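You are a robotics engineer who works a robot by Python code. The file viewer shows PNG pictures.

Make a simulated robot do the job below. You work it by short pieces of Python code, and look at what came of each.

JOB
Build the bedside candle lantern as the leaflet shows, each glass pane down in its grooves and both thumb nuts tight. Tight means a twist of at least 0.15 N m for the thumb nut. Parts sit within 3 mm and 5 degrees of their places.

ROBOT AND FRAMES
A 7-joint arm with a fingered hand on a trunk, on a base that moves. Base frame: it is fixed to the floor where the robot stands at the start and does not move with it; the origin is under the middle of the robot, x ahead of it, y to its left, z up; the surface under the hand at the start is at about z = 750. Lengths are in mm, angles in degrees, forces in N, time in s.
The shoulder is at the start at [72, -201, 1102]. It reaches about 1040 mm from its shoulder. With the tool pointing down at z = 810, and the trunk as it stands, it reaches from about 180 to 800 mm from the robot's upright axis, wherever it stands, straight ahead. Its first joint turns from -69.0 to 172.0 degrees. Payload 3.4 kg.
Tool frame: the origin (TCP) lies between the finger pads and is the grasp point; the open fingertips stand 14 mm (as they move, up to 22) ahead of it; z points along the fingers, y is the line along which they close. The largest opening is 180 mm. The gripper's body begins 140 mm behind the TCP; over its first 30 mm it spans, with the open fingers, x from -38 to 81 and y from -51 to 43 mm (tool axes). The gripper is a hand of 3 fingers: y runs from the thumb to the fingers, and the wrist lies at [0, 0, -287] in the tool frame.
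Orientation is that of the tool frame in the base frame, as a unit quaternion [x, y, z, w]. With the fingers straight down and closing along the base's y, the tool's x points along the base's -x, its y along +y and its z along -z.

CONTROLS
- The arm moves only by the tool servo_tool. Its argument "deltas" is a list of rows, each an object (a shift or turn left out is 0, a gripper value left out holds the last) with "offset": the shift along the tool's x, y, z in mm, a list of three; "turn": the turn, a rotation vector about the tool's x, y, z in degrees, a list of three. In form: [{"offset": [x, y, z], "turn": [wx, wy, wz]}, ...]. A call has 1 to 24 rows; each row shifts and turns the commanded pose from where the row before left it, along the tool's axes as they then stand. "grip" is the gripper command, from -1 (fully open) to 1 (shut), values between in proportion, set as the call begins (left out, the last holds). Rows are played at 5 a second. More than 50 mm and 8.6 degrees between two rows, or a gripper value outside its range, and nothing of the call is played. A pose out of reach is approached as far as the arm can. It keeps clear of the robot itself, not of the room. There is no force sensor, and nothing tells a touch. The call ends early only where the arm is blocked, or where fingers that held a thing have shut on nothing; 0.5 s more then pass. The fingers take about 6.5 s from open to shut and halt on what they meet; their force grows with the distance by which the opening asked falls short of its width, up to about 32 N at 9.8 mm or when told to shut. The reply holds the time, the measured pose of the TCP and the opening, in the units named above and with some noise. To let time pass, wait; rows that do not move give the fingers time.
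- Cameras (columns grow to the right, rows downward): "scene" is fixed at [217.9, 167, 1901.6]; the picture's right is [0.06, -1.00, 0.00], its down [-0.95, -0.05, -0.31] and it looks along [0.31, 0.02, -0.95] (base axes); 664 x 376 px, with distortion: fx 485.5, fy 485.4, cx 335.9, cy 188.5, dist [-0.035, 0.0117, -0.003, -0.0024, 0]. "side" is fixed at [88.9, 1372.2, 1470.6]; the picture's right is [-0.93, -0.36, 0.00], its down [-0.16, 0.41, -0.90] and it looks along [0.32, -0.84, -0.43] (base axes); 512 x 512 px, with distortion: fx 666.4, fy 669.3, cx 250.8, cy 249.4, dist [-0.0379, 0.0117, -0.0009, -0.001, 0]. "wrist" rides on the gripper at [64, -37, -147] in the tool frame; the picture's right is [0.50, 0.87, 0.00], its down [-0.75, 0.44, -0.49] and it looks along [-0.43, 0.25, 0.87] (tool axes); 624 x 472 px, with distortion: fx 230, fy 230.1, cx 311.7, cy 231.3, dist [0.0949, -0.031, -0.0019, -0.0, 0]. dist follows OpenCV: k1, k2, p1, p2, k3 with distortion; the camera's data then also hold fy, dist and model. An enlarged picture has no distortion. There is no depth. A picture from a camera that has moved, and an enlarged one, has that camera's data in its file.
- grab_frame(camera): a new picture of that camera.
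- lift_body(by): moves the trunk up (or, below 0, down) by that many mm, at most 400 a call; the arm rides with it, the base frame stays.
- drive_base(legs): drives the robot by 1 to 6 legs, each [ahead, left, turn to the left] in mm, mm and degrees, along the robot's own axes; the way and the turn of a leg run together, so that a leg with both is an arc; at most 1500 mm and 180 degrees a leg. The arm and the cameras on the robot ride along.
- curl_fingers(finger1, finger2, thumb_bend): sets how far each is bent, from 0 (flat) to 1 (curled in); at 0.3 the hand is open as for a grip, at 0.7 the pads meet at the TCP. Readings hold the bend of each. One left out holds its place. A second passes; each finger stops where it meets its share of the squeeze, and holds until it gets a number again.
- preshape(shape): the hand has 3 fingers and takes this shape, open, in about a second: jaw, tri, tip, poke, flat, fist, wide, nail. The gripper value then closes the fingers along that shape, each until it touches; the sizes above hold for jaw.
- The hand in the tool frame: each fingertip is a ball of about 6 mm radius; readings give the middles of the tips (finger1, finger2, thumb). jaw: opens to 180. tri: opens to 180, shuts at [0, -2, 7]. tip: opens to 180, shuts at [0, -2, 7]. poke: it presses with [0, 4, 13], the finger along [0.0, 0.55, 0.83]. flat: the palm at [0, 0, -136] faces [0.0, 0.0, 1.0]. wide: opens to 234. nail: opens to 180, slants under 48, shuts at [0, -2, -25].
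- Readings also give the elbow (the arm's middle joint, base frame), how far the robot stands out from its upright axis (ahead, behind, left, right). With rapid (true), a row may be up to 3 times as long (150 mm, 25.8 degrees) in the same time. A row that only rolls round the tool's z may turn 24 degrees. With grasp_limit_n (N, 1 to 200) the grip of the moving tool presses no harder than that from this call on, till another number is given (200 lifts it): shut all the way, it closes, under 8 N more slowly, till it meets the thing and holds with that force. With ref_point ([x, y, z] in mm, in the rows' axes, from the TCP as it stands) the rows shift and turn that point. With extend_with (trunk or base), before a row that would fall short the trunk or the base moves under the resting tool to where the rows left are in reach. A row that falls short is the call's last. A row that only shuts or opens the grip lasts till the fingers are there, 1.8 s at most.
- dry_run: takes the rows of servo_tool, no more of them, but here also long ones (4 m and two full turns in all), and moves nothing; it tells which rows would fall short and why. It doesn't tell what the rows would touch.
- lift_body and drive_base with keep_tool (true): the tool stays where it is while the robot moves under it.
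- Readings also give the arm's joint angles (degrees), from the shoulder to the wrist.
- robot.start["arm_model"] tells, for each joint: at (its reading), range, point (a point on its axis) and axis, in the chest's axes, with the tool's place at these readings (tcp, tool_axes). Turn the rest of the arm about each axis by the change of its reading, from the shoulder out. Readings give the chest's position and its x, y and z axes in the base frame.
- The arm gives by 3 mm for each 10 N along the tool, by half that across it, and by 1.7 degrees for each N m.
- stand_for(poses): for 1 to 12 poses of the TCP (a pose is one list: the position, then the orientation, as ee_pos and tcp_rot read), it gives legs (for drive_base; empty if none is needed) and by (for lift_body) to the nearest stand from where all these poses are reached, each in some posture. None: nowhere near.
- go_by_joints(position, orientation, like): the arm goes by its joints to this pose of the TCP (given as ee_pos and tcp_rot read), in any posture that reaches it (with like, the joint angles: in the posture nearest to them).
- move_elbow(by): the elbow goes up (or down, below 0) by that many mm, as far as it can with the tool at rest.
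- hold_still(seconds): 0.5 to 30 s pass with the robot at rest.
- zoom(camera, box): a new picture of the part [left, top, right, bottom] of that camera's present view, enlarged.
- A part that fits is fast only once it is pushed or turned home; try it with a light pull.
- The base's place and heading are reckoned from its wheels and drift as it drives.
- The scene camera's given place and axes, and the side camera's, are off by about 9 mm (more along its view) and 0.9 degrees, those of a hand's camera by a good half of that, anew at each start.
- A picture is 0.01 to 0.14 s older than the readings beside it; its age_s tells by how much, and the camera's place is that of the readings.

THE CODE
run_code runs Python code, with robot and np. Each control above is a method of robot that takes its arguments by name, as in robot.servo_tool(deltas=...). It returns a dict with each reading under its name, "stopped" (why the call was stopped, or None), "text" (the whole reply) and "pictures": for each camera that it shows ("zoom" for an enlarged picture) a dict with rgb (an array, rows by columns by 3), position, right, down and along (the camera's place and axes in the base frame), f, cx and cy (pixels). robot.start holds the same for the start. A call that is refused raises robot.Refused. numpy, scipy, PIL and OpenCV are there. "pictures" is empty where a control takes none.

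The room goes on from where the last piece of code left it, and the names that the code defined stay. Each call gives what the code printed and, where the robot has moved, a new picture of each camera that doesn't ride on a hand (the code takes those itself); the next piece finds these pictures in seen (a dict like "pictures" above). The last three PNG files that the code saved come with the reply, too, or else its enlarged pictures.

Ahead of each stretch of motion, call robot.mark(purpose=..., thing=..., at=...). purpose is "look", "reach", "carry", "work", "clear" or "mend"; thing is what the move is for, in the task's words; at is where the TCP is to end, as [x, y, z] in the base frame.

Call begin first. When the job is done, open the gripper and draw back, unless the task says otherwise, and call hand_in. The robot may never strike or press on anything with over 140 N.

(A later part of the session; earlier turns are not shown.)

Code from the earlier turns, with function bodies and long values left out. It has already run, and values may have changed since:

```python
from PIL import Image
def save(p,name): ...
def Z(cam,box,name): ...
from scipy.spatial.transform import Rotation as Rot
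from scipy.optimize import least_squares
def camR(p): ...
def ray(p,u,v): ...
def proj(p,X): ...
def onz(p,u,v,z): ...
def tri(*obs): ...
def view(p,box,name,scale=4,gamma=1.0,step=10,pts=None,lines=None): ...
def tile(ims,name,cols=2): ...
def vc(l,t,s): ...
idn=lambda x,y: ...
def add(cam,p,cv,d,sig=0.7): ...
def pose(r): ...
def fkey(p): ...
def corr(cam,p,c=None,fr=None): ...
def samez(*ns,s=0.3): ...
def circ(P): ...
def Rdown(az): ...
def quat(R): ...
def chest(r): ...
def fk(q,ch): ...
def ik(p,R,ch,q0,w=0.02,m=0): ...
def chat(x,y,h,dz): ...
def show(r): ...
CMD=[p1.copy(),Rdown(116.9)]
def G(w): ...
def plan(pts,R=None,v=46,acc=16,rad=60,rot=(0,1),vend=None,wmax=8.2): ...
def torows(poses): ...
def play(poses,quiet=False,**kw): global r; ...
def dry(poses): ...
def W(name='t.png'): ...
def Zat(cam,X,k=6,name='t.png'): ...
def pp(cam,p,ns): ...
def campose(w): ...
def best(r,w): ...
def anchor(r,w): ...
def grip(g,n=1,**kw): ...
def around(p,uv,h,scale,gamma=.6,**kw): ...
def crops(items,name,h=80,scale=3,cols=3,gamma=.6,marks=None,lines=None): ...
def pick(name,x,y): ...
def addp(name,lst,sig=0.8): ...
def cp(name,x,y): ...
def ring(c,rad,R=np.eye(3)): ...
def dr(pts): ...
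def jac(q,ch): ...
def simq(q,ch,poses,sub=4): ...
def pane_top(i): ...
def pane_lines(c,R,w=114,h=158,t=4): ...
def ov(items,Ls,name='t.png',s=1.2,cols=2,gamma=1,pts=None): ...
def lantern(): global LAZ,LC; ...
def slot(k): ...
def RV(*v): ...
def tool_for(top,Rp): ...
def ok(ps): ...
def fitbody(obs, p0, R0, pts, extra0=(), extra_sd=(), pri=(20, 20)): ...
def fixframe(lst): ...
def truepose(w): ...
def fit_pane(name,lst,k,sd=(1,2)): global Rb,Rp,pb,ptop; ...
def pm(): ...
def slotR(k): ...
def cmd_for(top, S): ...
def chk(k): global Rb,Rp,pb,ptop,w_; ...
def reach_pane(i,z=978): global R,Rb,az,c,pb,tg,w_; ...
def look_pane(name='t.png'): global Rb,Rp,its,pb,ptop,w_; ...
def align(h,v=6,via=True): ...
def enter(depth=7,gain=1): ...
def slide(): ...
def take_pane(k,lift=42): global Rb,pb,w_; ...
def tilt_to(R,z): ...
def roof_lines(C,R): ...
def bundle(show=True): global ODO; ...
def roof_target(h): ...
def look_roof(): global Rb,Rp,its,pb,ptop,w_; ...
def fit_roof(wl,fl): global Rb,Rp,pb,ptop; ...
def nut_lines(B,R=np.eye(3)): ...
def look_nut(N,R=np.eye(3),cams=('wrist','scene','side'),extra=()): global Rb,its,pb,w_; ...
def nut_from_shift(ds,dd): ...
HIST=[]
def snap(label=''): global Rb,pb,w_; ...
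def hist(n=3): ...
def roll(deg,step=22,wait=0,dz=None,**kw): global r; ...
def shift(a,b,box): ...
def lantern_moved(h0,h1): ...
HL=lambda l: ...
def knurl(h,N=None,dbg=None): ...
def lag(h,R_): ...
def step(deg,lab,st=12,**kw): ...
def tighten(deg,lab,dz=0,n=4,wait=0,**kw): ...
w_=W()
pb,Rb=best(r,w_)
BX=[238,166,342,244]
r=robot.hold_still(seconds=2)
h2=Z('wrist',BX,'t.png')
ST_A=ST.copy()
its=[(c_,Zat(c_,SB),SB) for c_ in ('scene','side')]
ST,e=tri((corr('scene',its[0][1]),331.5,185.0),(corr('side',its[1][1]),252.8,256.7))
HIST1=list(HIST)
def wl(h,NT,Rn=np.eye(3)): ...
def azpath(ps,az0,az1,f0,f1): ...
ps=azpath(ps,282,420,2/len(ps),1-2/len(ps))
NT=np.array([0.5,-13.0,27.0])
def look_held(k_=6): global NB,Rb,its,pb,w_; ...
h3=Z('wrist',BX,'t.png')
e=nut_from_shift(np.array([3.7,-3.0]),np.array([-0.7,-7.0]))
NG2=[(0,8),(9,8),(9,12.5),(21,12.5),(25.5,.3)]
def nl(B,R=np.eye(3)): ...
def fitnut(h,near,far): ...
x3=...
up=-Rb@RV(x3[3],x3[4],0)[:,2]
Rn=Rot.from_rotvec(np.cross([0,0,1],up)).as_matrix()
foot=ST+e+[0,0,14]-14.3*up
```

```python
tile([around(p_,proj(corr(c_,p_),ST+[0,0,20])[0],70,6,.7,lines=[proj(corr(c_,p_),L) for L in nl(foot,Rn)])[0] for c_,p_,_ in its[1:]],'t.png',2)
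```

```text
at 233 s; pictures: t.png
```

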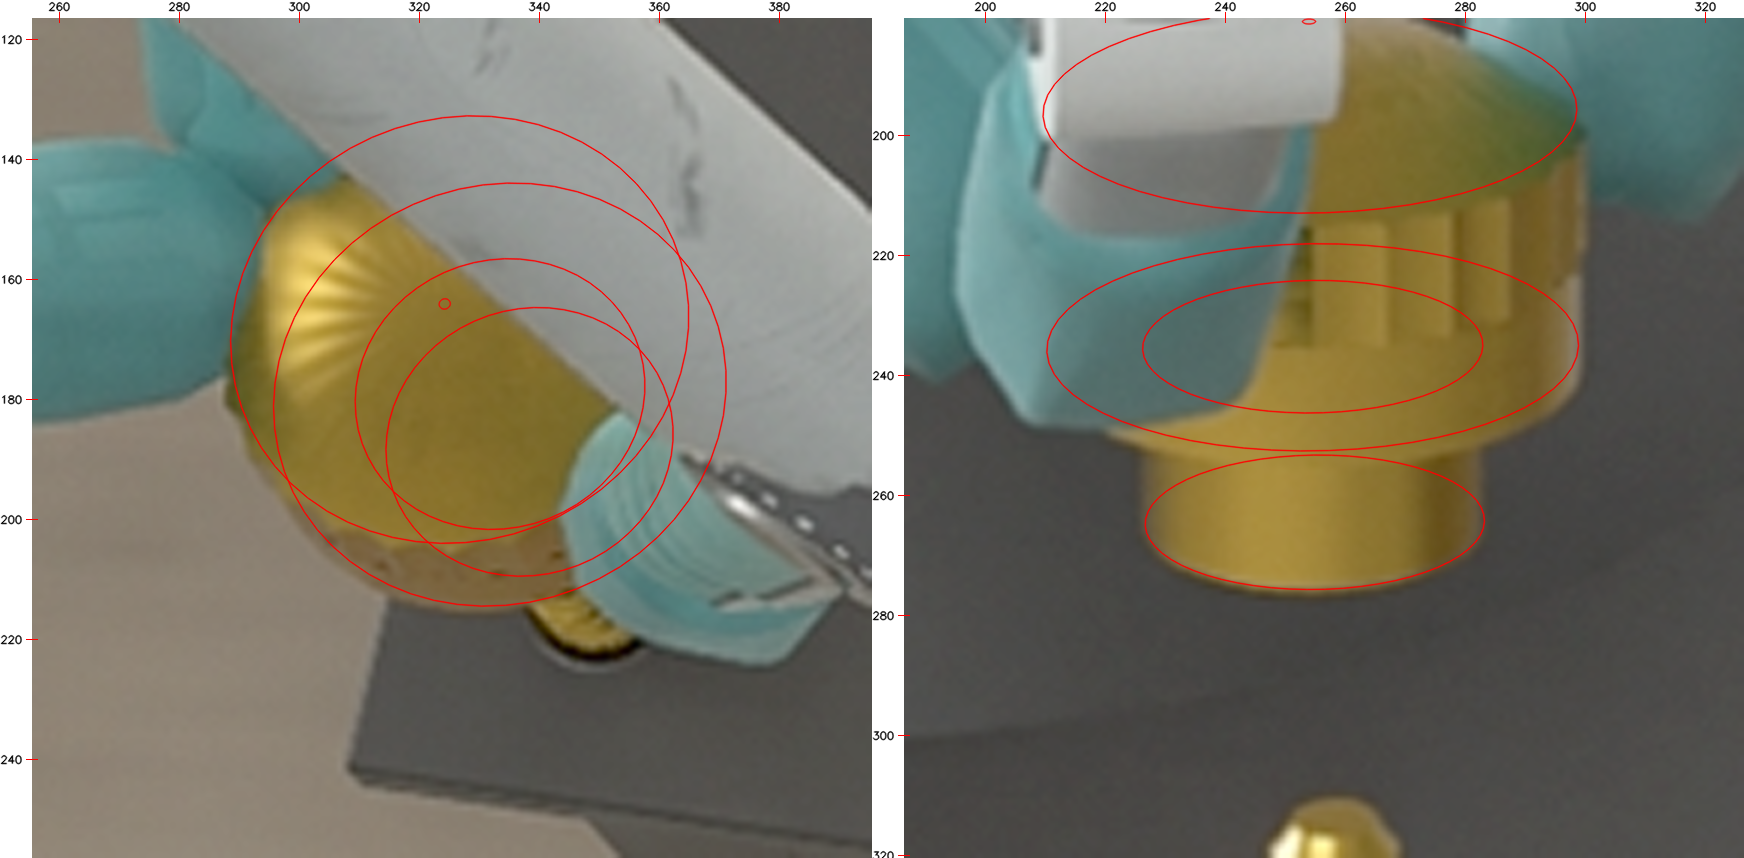

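```python
foot=ST+[1.6,-2.3,13.8]; NT=np.array([0.8,-12.8,27.0])
Rc=Rot.from_rotvec(-0.8*np.cross([0,0,1],up)).as_matrix(); R1=Rc@CMD[1]
f0=CMD[0]+CMD[1]@NT; P1=f0+(ST+[0,0,1.8]-foot)-R1@NT
ps=plan([P1],R1,v=7,acc=5,rot=(0,.8)); play(ps)
def lk(e=None):
    global its,pb,Rb,w_,NB
    if e is None:
        w_=W(); pb,Rb=best(r,w_); NB=pb+Rb@NT; print('model',NB-ST); e=NB-ST+CORR; print('est',e)
        its=[(c_,Zat(c_,ST+[0,0,8],6 if c_!='wrist' else 3),ST) for c_ in ('wrist','scene','side')]
    tile([around(p_,proj(corr(c_,p_),ST+[0,0,6])[0],70,6,.7,lines=[proj(corr(c_,p_),L) for L in nl(ST+e)],pts=proj(corr(c_,p_),[ST,ST-[0,0,12.8]]))[0] for c_,p_,_ in its[1:]],'t.png',2)
CORR=foot-(pb+Rb@NT); print(CORR); lk()
```

```text
t 234.5 pos [494.  452.2 975.3] az 60.06 ztilt [ 0.77 -2.46] grip 17.8 stopped None
  q [-48.9, 140.3, 75.0, 106.1, -66.9, 91.5, -150.0] tips [[5.1, 3.5, 6.7], [-5.8, 3.1, 8.5], [0.4, -29.8, 8.5]] base [19.4, 333.3, 26.9] chest [72.0, 351.5, 1105.6]
  meas-cmd [-0.56  1.93  2.32] [ 0.13 -0.11  0.1 ]
[ 0.55 -0.79  0.77]
model [-0.94  2.55  2.59]
est [-0.4   1.76  3.36]
at 234 s; pictures: scene, side, t.png
```

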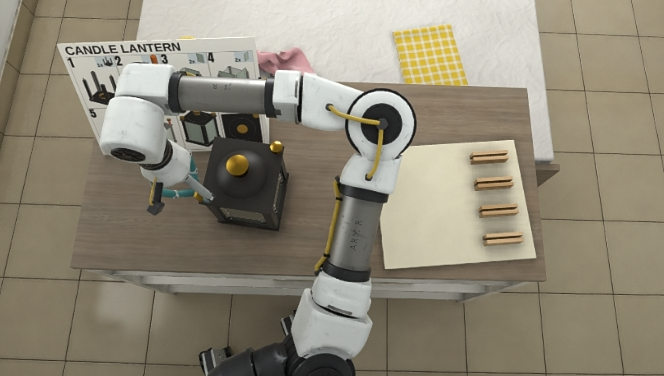

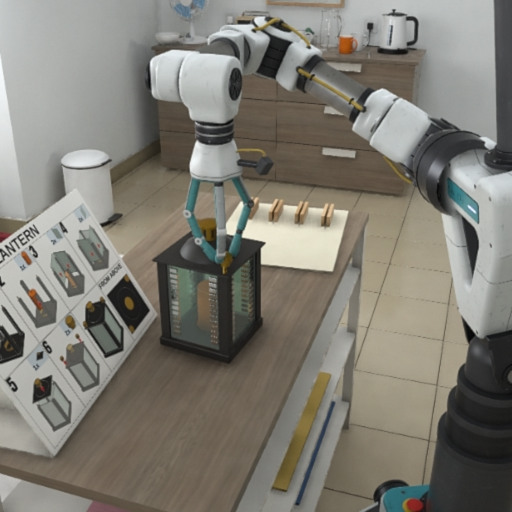

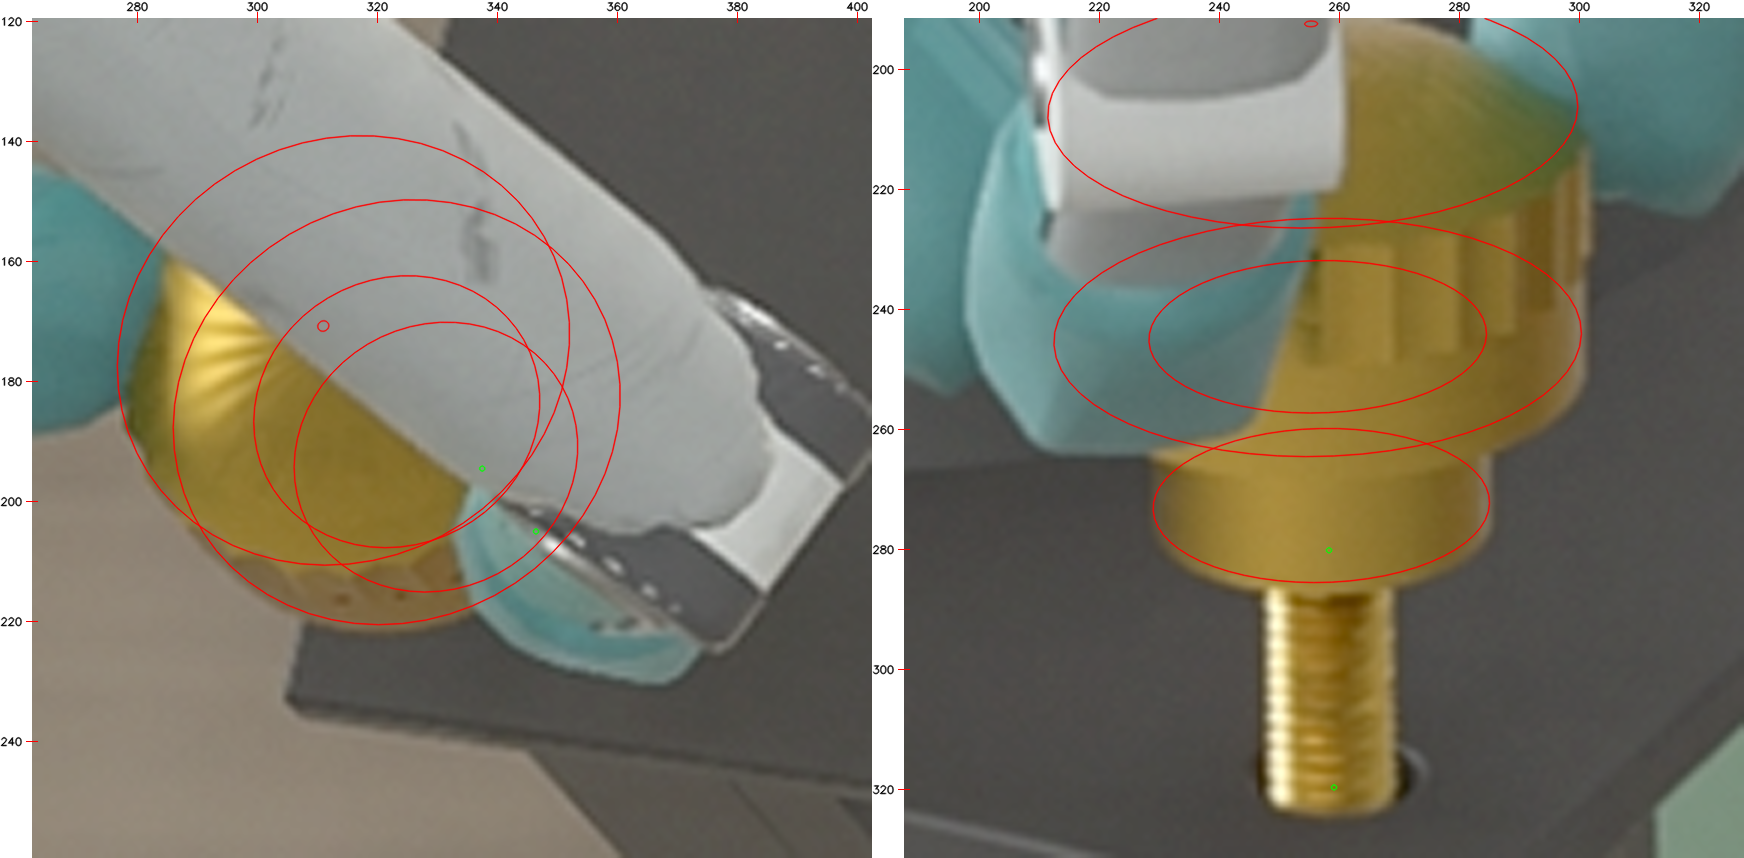

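```python
CORR=CORR+[-0.2,-0.15,-0.45]
play([(CMD[0]+d,CMD[1].copy()) for d in ([0.5,-1.3,-1.0],[0.6,-1.6,-2.4])]); lk()
```

```text
t 235.2 pos [494.  451.9 972.5] az 60.06 ztilt [ 0.77 -2.46] grip 17.8 stopped None
  q [-49.0, 140.1, 74.8, 106.3, -67.1, 91.2, -150.1] tips [[5.1, 3.5, 6.7], [-5.8, 3.1, 8.5], [0.4, -29.8, 8.5]] base [19.4, 333.3, 27.0] chest [72.0, 351.6, 1105.6]
  meas-cmd [-1.16  3.23  1.92] [ 0.13 -0.11  0.1 ]
model [ 0.06  1.68 -0.07]
est [0.4  0.74 0.25]
at 235 s; pictures: scene, side, t.png
```

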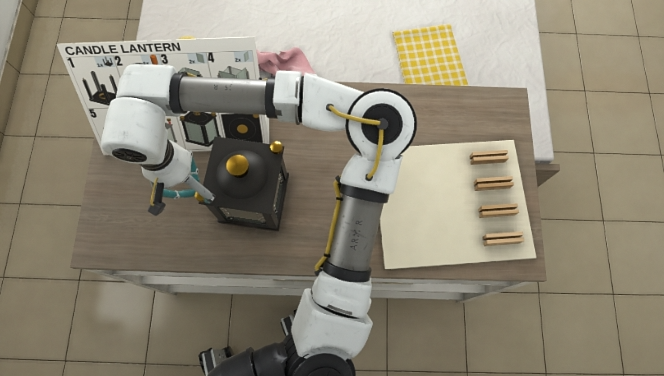

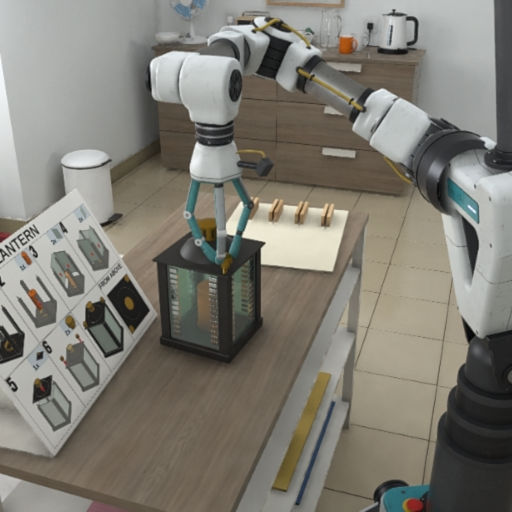

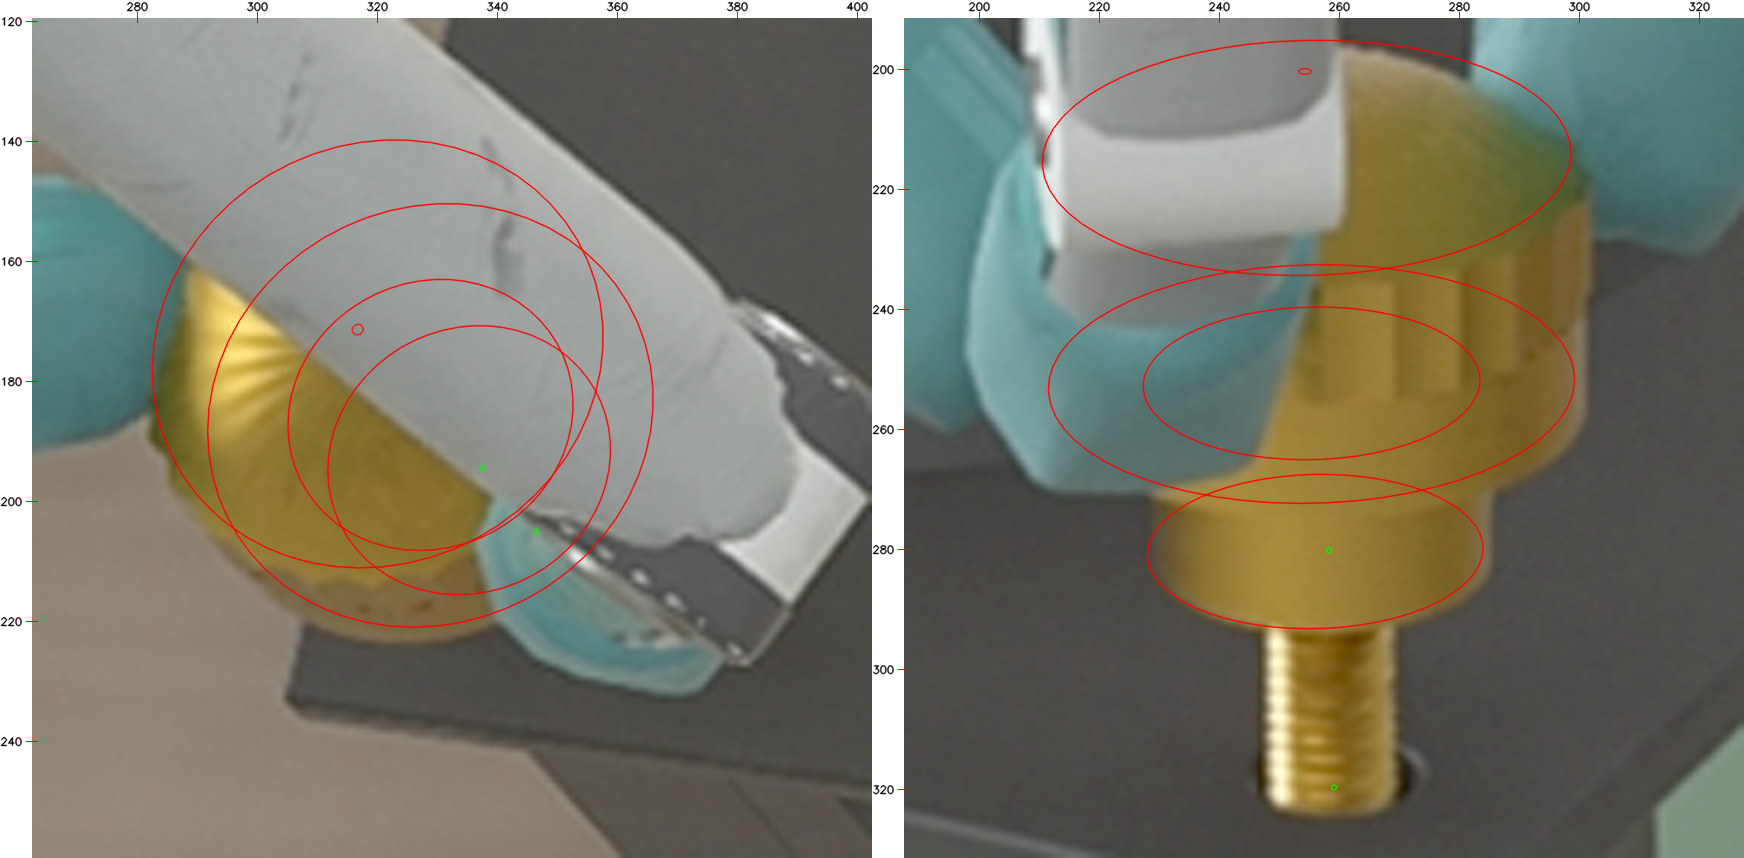

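```python
play([(CMD[0]+d,CMD[1].copy()) for d in ([0.15,-0.9,-0.4],[0.15,-1.0,-2.2],[0.15,-1.0,-5.0])]); lk()
```

```text
t 236.1 pos [495.2 449.5 968.4] az 60.06 ztilt [ 0.77 -2.46] grip 17.8 stopped None
  q [-49.2, 139.8, 74.4, 106.6, -67.4, 90.8, -150.1] tips [[5.1, 3.5, 6.7], [-5.8, 3.1, 8.5], [0.4, -29.8, 8.5]] base [19.4, 333.3, 27.0] chest [72.1, 351.4, 1105.6]
  meas-cmd [-0.11  1.83  2.82] [ 0.13 -0.11  0.1 ]
model [ 0.27 -0.42 -4.48]
est [ 0.61 -1.36 -4.16]
at 236 s; pictures: scene, side, t.png
```

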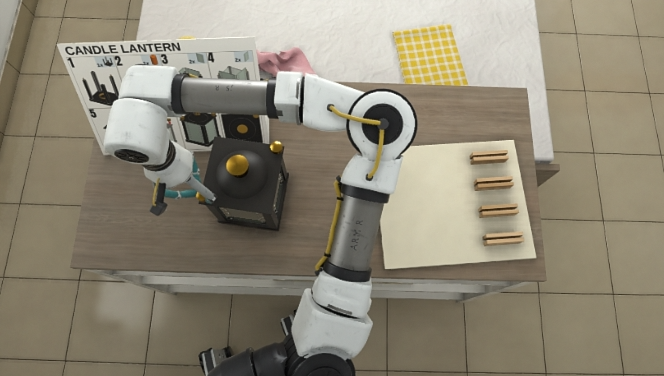

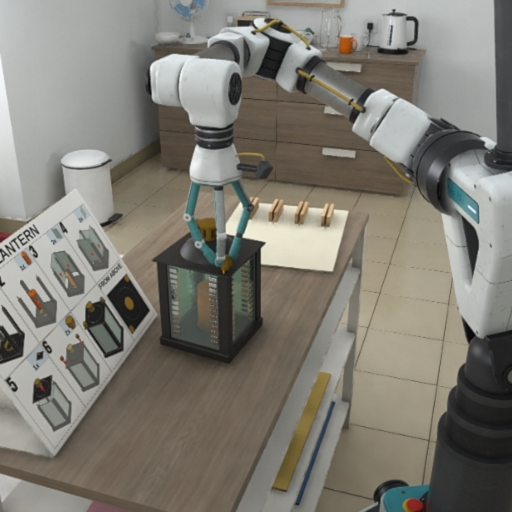

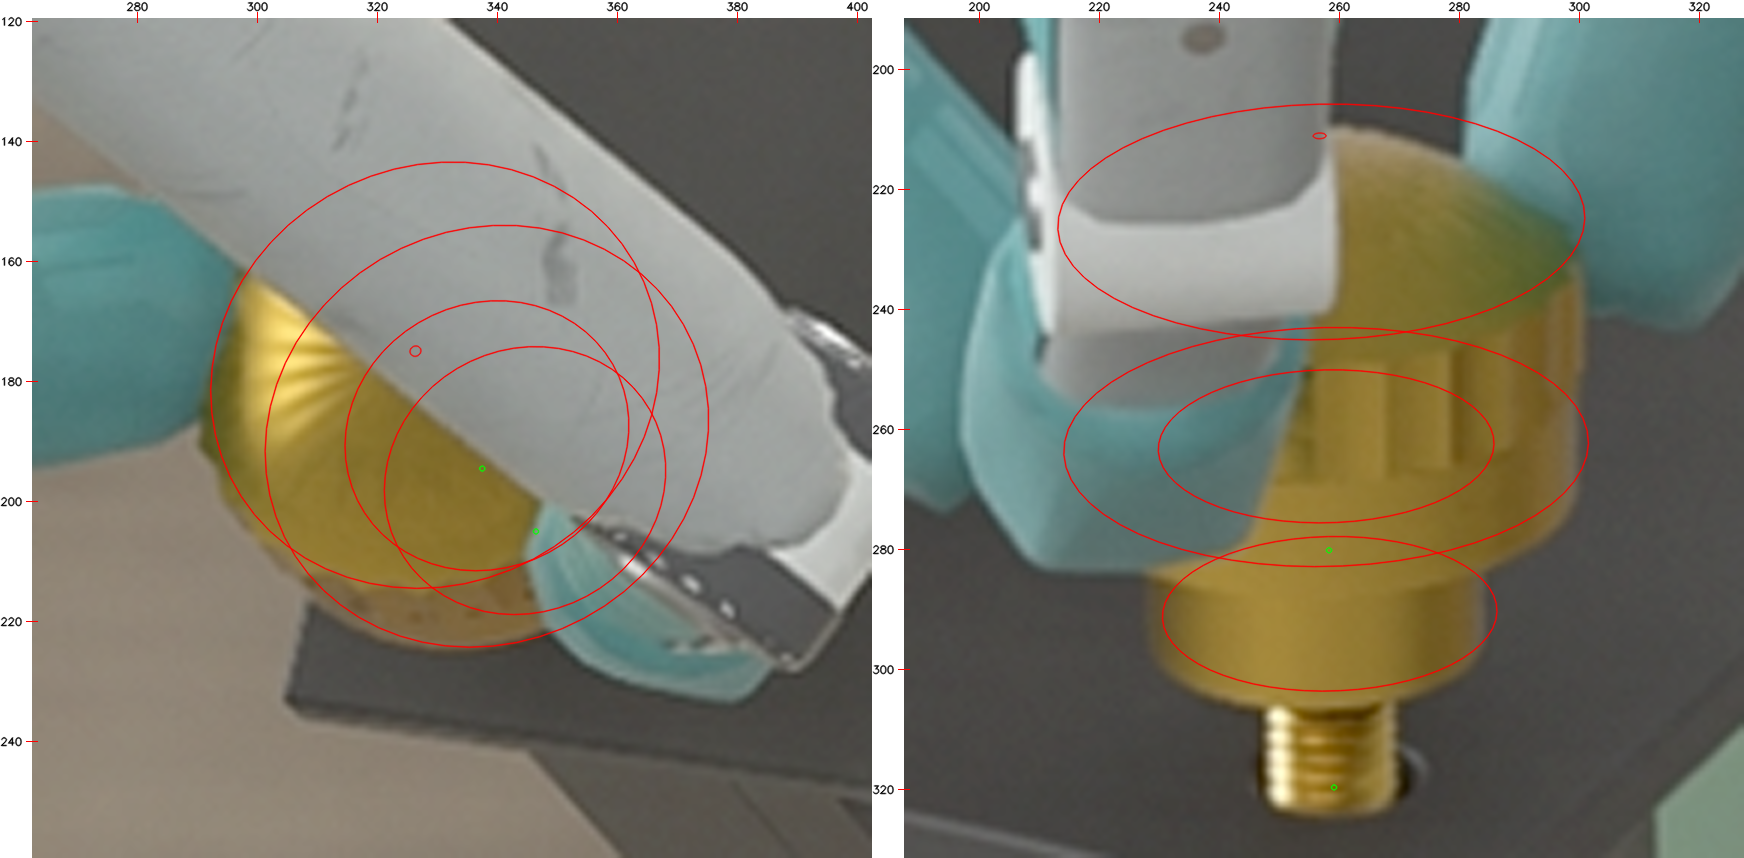

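```python
play([(CMD[0]+d,CMD[1].copy()) for d in ([-0.3,0.2,-1.8],[-0.4,0.3,-3.8],[-0.4,0.3,-5.2])]); lk(); snap('on')
lk(NB-ST+CORR)
```

```text
t 236.9 pos [493.6 450.9 963.8] az 60.06 ztilt [ 0.77 -2.46] grip 17.8 stopped None
  q [-49.4, 139.9, 74.2, 106.9, -67.7, 90.4, -149.8] tips [[5.1, 3.5, 6.7], [-5.8, 3.1, 8.5], [0.4, -29.8, 8.5]] base [19.4, 333.3, 27.0] chest [72.1, 351.5, 1105.7]
  meas-cmd [-1.31  2.93  3.42] [ 0.13 -0.11  0.1 ]
model [-0.81  1.07 -8.21]
est [-0.46  0.13 -7.89]
tcp-stud [ 5.92 12.86 18.42] meas-cmd [-0.94  2.66  4.65]
at 237 s; pictures: scene, side, t.png
```

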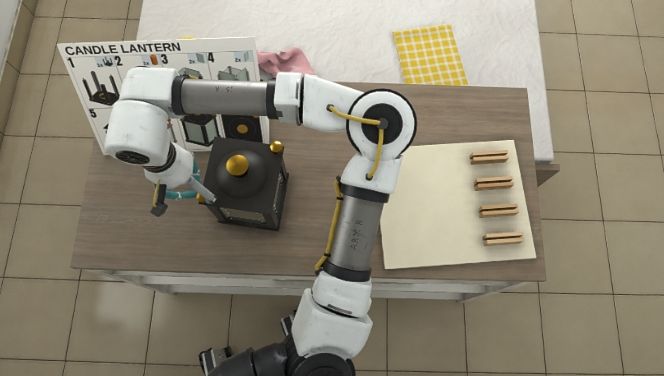

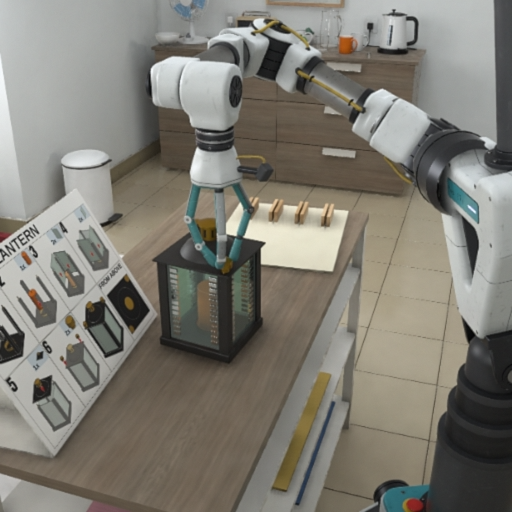

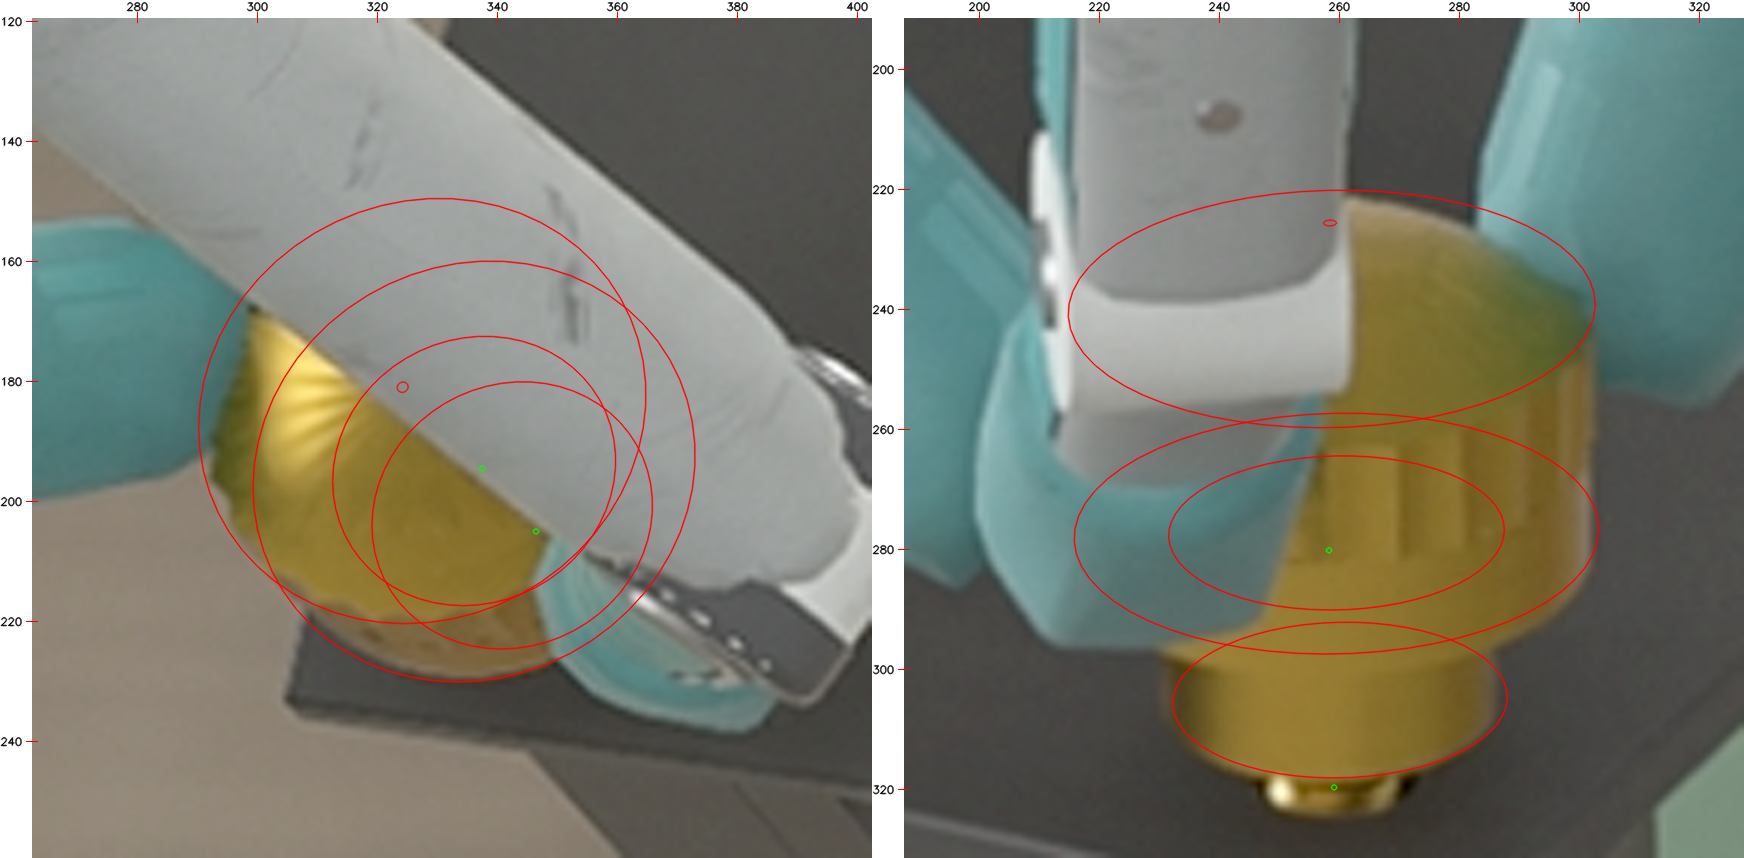

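```python
robot.mark(purpose='reach',thing='thumb nut',at=(ST+[0,0,11]).tolist())
r=robot.curl_fingers(finger1=0.615,finger2=0.615,thumb_bend=0.595); show(r); print(r['bend'])
snap('open'); hist(2); print(lantern_moved(HIST[0],HIST[-1]))
```

```text
t 238.3 pos [495.3 449.5 963.9] az 60.06 ztilt [ 0.77 -2.46] grip 35.1 stopped None
  q [-49.5, 139.9, 74.1, 107.0, -67.8, 90.3, -149.8] tips [[22.7, 13.6, 8.7], [-23.1, 13.7, 7.0], [-0.7, -32.1, 8.2]] base [19.4, 333.3, 27.0] chest [72.0, 351.5, 1105.6]
[0.61, 0.61, 0.59]
tcp-stud [ 6.96 11.52 17.56] meas-cmd [0.09 1.33 3.79]
[array([-0.01, -0.03]), array([-0.  ,  0.01]), array([-0.01, -0.  ])]
at 238 s; pictures: scene, side, t.png
```

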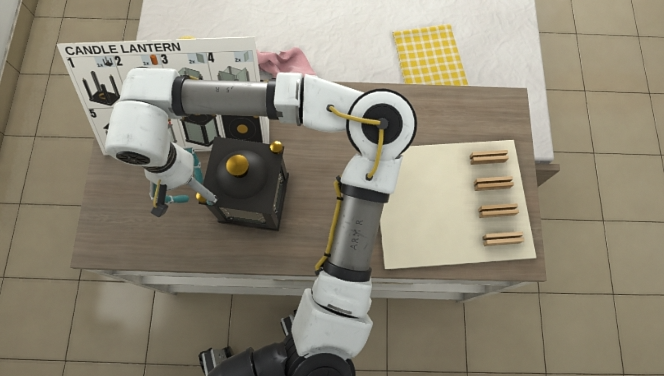

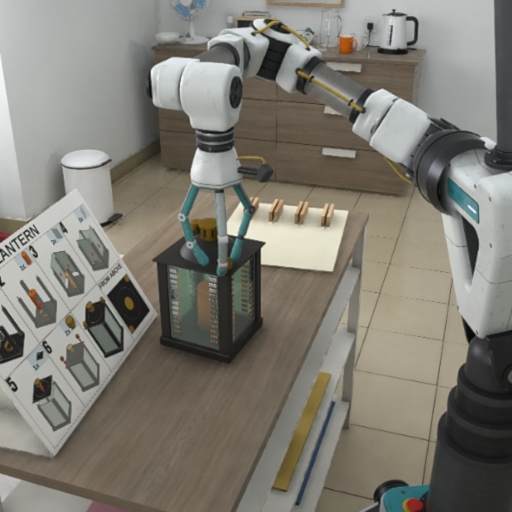

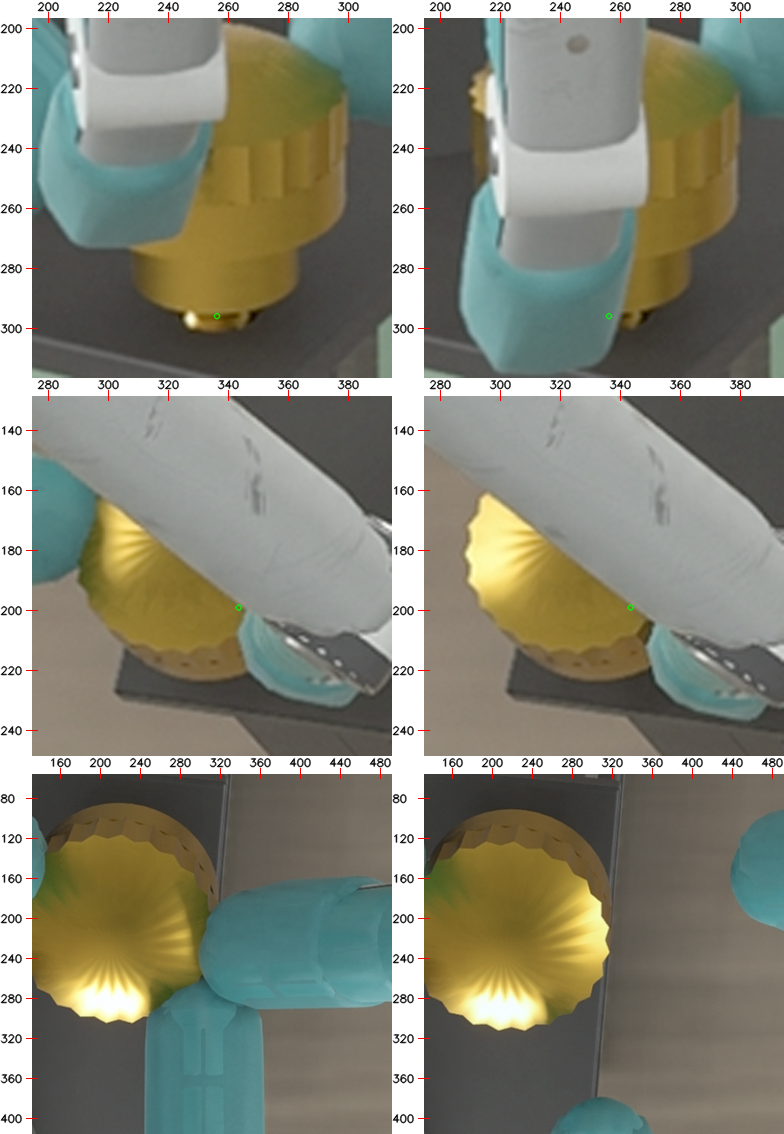

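```python
for h in HIST1:
    try: print(h['l'],knurl(h,24),(h['pb']-ST_A).round(1),(h['cmd']-ST_A).round(1),h['r']['grip_width'],h['r']['joint angles'][-1])
    except Exception as ex: print(h['l'],ex)
OFFB=np.array([-0.6,1.8,2.8])
ps=plan([ST+[0,0,10.5]-OFFB],Rdown(64),v=7,acc=4); play(ps)
snap('c'); print(knurl(HIST[-1],24)); hist(2)
```

```text
before {'c': array([1.01, 0.74]), 'r': 12.25, 'n': 24, 'amp': 0.19, 'phase': 6.56} [-0.1 -1.3 16.1] [ 1.1 -3.  13.8] 22.2 -157.8
pressed {'c': array([0.81, 0.99]), 'r': 12.28, 'n': 24, 'amp': 0.19, 'phase': -6.82} [-1.5 -0.5 14.6] [ 1.1 -2.7 11.6] 22.9 -157.6
pressed2 {'c': array([0.28, 1.36]), 'r': 12.38, 'n': 24, 'amp': 0.2, 'phase': -6.89} [-0.8 -0.7 13.3] [ 1.4 -2.7  8.1] 23.3 -157.7
turn1 {'c': array([0.37, 0.45]), 'r': 12.43, 'n': 24, 'amp': 0.23, 'phase': 6.51} [ 0.8  0.1 11.5] [ 1.4 -2.7  8.1] 24.3 152.2
back1 {'c': array([0.13, 0.9 ]), 'r': 12.67, 'n': 24, 'amp': 0.24, 'phase': 7.36} [ 0.4 -1.1  9.1] [ 1.4 -2.7  7.6] 33.3 -156.1
turn2 {'c': array([-0.54,  0.39]), 'r': 12.71, 'n': 24, 'amp': 0.25, 'phase': 4.87} [0.2 0.1 8.7] [ 1.4 -2.7  7.6] 19.4 152.8
back2 {'c': array([2.3 , 1.41]), 'r': 12.49, 'n': 24, 'amp': 0.23, 'phase': 6.11} [-0.4 -2.1 11. ] [ 1.4 -2.7  7.6] 35.3 -156.0
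turn3 {'c': array([1.69, 1.64]), 'r': 12.51, 'n': 24, 'amp': 0.23, 'phase': 0.35} [ 1.3 -2.   9.4] [ 1.4 -2.7  7.6] 22.2 153.1
back3 {'c': array([0.07, 0.86]), 'r': 12.51, 'n': 24, 'amp': 0.23, 'phase': 2.62} [-1.1  0.   9.5] [ 1.1 -1.7  6.6] 33.9 -156.0
turn4 {'c': array([-0.43,  0.84]), 'r': 12.62, 'n': 24, 'amp': 0.24, 'phase': -2.01} [-0.1 -1.5  8.4] [ 1.1 -1.7  6.6] 19.6 152.9
back4 {'c': array([-0.66,  0.73]), 'r': 12.55, 'n': 24, 'amp': 0.24, 'phase': -1.07} [-0.5 -0.4  8.9] [ 1.1 -1.7  6.6] 34.9 -155.9
t5a {'c': array([-0.09,  1.06]), 'r': 12.59, 'n': 24, 'amp': 0.23, 'phase': -4.46} [0.1 0.4 7.2] [ 1.1 -1.7  6.6] 21.4 -44.9
t5b {'c': array([-0.05,  0.36]), 'r': 12.57, 'n': 24, 'amp': 0.24, 'phase': -4.35} [ 0.1 -0.1  7.4] [ 1.1 -1.7  6.6] 21.4 -8.1
t5c {'c': array([-0.43,  0.34]), 'r': 12.59, 'n': 24, 'amp': 0.24, 'phase': -3.98} [0.1 0.7 6.9] [ 1.1 -1.7  6.6] 21.8 28.8
t5d {'c': array([-0.14,  0.49]), 'r': 12.6, 'n': 24, 'amp': 0.24, 'phase': 7.38} [0.3 0.2 6.8] [ 1.1 -1.7  6.6] 21.4 65.7
t5e {'c': array([-0.27,  1.29]), 'r': 12.64, 'n': 24, 'amp': 0.24, 'phase': 5.65} [ 1.6 -0.2  6.4] [ 1.1 -1.7  6.6] 21.9 77.1
t5f {'c': array([0.38, 1.26]), 'r': 12.65, 'n': 24, 'amp': 0.24, 'phase': 2.69} [-1.1 -0.9  6.8] [ 1.1 -1.7  6.6] 21.9 88.5
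t5g {'c': array([0.05, 1.51]), 'r': 12.75, 'n': 24, 'amp': 0.24, 'phase': 1.91} [-1.  -1.2  5.3] [ 1.1 -1.7  2.1] 21.9 100.0
t5h {'c': array([-1.33,  1.45]), 'r': 12.78, 'n': 24, 'amp': 0.24, 'phase': -6.95} [-0.4 -2.8  4.7] [ 1.1 -1.7  1.1] 21.9 112.0
back5 {'c': array([1.12, 0.17]), 'r': 12.57, 'n': 24, 'amp': 0.25, 'phase': -2.75} [-2.1 -0.2  8.4] [ 0.1 -2.7  5.9] 32.9 63.7
t6a {'c': array([1.13, 1.15]), 'r': 12.7, 'n': 24, 'amp': 0.24, 'phase': 1.55} [-0.5 -0.7  5.5] [ 0.1 -2.7  3.9] 22.0 75.0
t6b {'c': array([-0.02,  1.1 ]), 'r': 12.77, 'n': 24, 'amp': 0.23, 'phase': 7.4} [-2.2 -1.5  5.3] [ 0.1 -2.7  0.4] 22.2 86.6
t6c {'c': array([-0.06,  0.84]), 'r': 12.79, 'n': 24, 'amp': 0.24, 'phase': 6.92} [-2.2 -0.3  5.6] [ 0.1 -2.7  0.4] 22.4 96.1
rel {'c': array([ 0.58, -0.97]), 'r': 12.68, 'n': 24, 'amp': 0.23, 'phase': 5.92} [-2.6 -0.6  5.9] [ 0.1 -2.7  4.4] 35.6 97.0
t 239.6 pos [486.7 438.2 958. ] az 63.87 ztilt [0.08 0.33] grip 35.2 stopped None
  q [-49.8, 136.0, 74.7, 110.7, -68.2, 88.3, -153.5] tips [[22.7, 13.6, 8.7], [-23.1, 13.7, 7.0], [-0.7, -32.1, 8.2]] base [19.4, 333.3, 27.0] chest [72.0, 351.1, 1105.7]
  meas-cmd [-1.95  2.23  3.69] [ 0.34 -0.08 -0.13]
tcp-stud [-0.99 -0.26 12.27] meas-cmd [-1.59  1.54  4.57]
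{'c': array([-1.56,  0.47]), 'r': 12.54, 'n': 24, 'amp': 0.25, 'phase': -4.02}
at 240 s; pictures: scene, side, t.png
```

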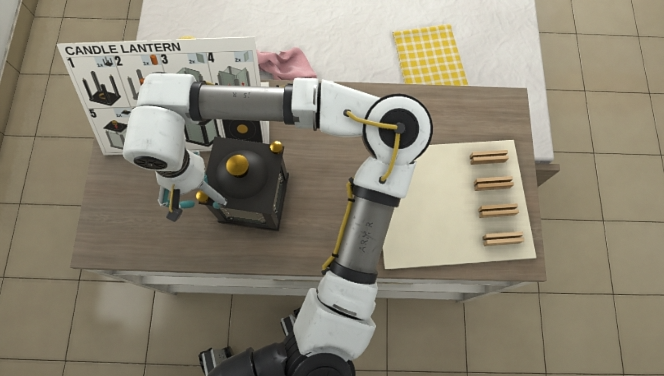

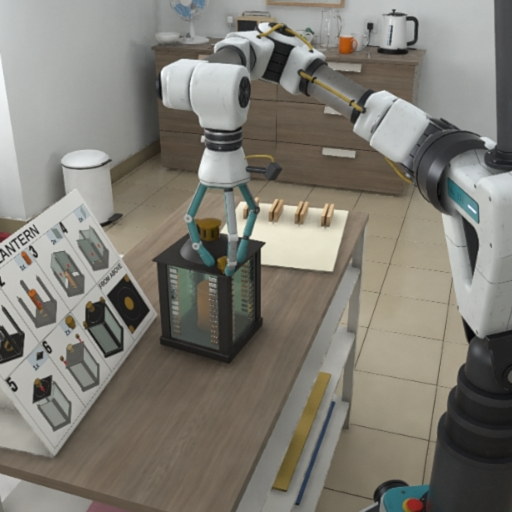

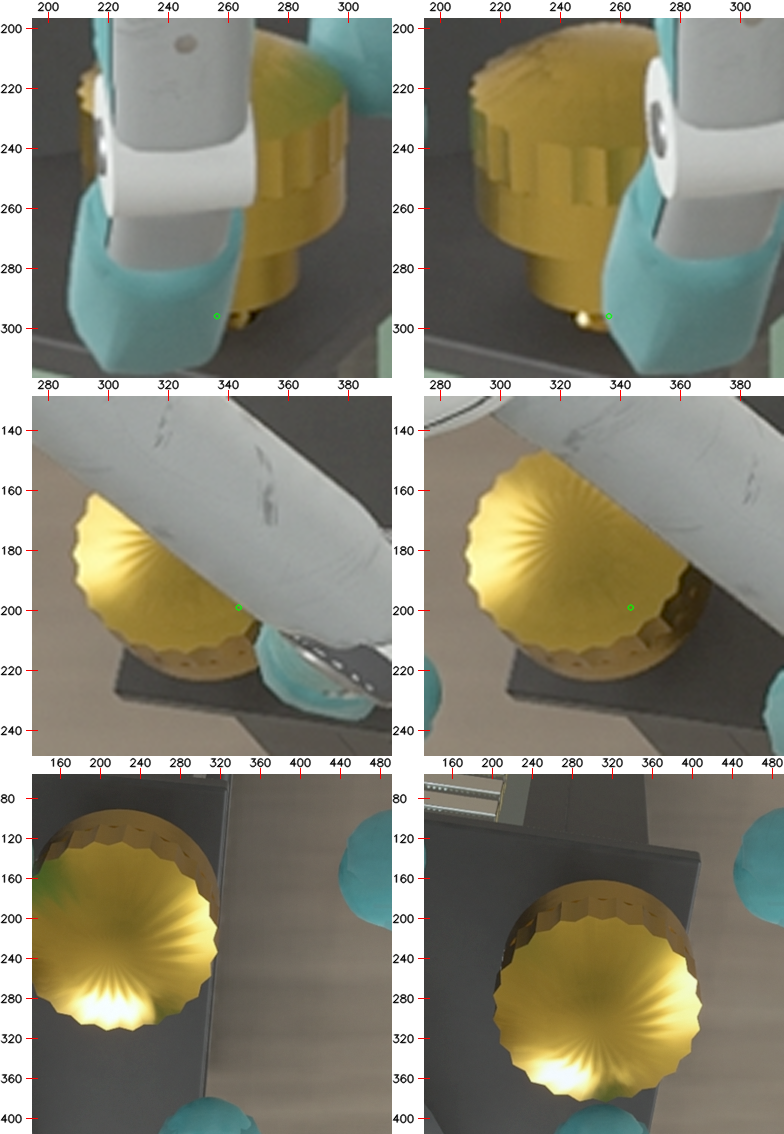

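```python
robot.mark(purpose='work',thing='thumb nut',at=(ST+[0,0,9]).tolist())
c=CMD[0]+[1.0,-0.3,0]; S=CMD[1].copy()
play([(c,S),(c,S),(c-[0,0,1.5],S),(c-[0,0,3],S)],grip=1,grasp_limit_n=10); print(r['shape'])
snap('pressed'); print(knurl(HIST[-1],24),lantern_moved(HIST[0],HIST[-1]))
if 18<r['grip_width']<26:
    roll(313,grip=1,grasp_limit_n=10); snap('turn1'); print(knurl(HIST[-1],24),lantern_moved(HIST[0],HIST[-1]),lag(HIST[-1],CMD[1]))
hist(3)
```

```text
t 241.0 pos [488.3 438.1 955.9] az 63.87 ztilt [-0.06  0.25] grip 19.9 stopped None
  q [-50.1, 135.9, 74.4, 110.7, -68.5, 88.1, -153.7] tips [[13.6, 6.6, 6.1], [-14.1, 8.2, 7.5], [-0.4, -16.9, 7.1]] base [19.4, 333.3, 27.0] chest [71.5, 351.4, 1105.7]
  meas-cmd [-1.35  2.43  4.59] [ 0.25  0.06 -0.13]
jaw
tcp-stud [0.2  0.04 9.26] meas-cmd [-1.4   2.14  4.56]
{'c': array([-1.59,  0.99]), 'r': 12.81, 'n': 24, 'amp': 0.25, 'phase': -4.06} [array([-0.01, -0.01]), array([-0.02, -0.01]), array([-0.01,  0.01])]
t 245.0 pos [487.5 438.3 952.8] az 110.73 ztilt [-0.09 -0.13] grip 19.3 stopped None
  q [-29.3, 143.3, 47.2, 111.8, -55.5, 71.8, 150.4] tips [[13.1, 6.9, 8.3], [-14.1, 8.2, 7.5], [0.5, -15.0, 7.2]] base [19.4, 333.3, 27.0] chest [71.9, 351.2, 1104.6]
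  meas-cmd [-2.15  2.63  1.49] [-0.13  0.09 -0.27]
tcp-stud [-0.03 -0.08  7.01] meas-cmd [-1.63  2.02  2.31]
{'c': array([-2.07,  1.2 ]), 'r': 12.83, 'n': 24, 'amp': 0.25, 'phase': -6.64} [array([-0.02, -0.05]), array([-0.04, -0.03]), array([-0.01,  0.05])] -0.2474437717342316
at 245 s; pictures: scene, side, t.png
```

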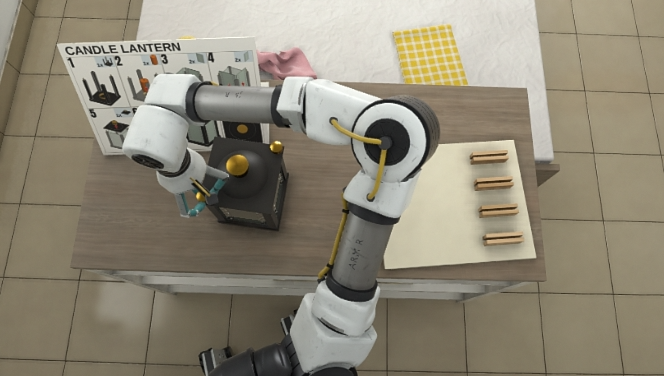

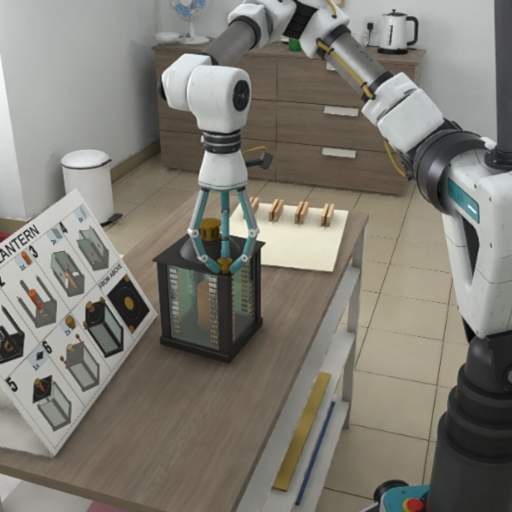

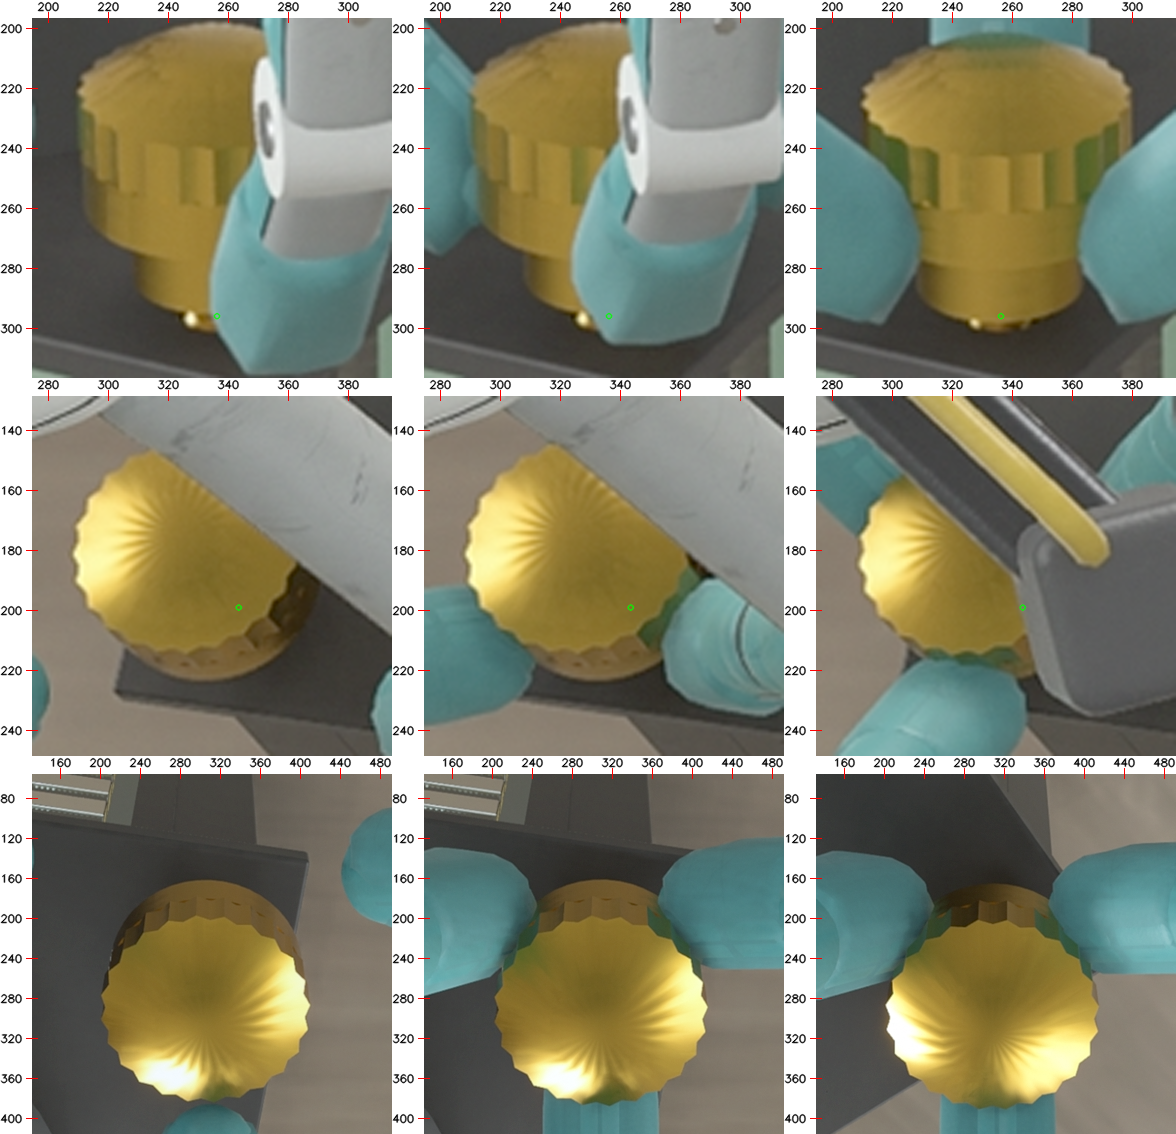

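```python
def rep(l):
    snap(l); print(l,knurl(HIST[-1],24),lantern_moved(HIST[0],HIST[-1]),round(lag(HIST[-1],CMD[1]),2))
roll(-306,wait=1,dz=[0,0,2.0],grip=G(35)); rep('back1')
if np.linalg.norm((pb-ST)[:2])<2.2:
    roll(308,wait=1,grip=1,grasp_limit_n=10); rep('turn2')
hist(3)
```

```text
t 249.6 pos [489.  437.9 955.5] az 57.23 ztilt [-0.19  0.17] grip 35.5 stopped None
  q [-50.2, 135.9, 75.1, 110.4, -68.3, 88.7, -146.9] tips [[19.8, 11.6, 7.1], [-21.2, 11.8, 7.3], [-0.2, -23.9, 7.2]] base [19.4, 333.3, 27.0] chest [71.8, 351.4, 1104.5]
  meas-cmd [-0.65  2.23  2.19] [0.18 0.19 0.23]
tcp-stud [ 0.86 -0.36  9.91] meas-cmd [-0.74  1.74  3.21]
back1 {'c': array([-0.73,  0.61]), 'r': 12.66, 'n': 24, 'amp': 0.25, 'phase': -0.42} [array([-0.02, -0.02]), array([-0.02, -0.03]), array([-0.05, -0.02])] 0.17
t 254.2 pos [488.3 439.  955.3] az 109.11 ztilt [-0.04  0.23] grip 22.2 stopped None
  q [-30.0, 142.4, 48.5, 111.8, -56.1, 72.6, 152.5] tips [[14.0, 7.8, 6.9], [-13.5, 8.2, 6.5], [-0.4, -15.8, 6.9]] base [19.4, 333.3, 27.0] chest [71.7, 351.9, 1104.7]
  meas-cmd [-1.35  3.33  1.99] [0.23 0.04 0.11]
tcp-stud [0.06 0.58 8.55] meas-cmd [-1.54  2.68  1.85]
turn2 {'c': array([-0.73, -0.13]), 'r': 12.68, 'n': 24, 'amp': 0.24, 'phase': -4.54} [array([ 0.02, -0.  ]), array([-0.04, -0.01]), array([-0.03,  0.03])] 0.11
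at 254 s; pictures: scene, side, t.png
```

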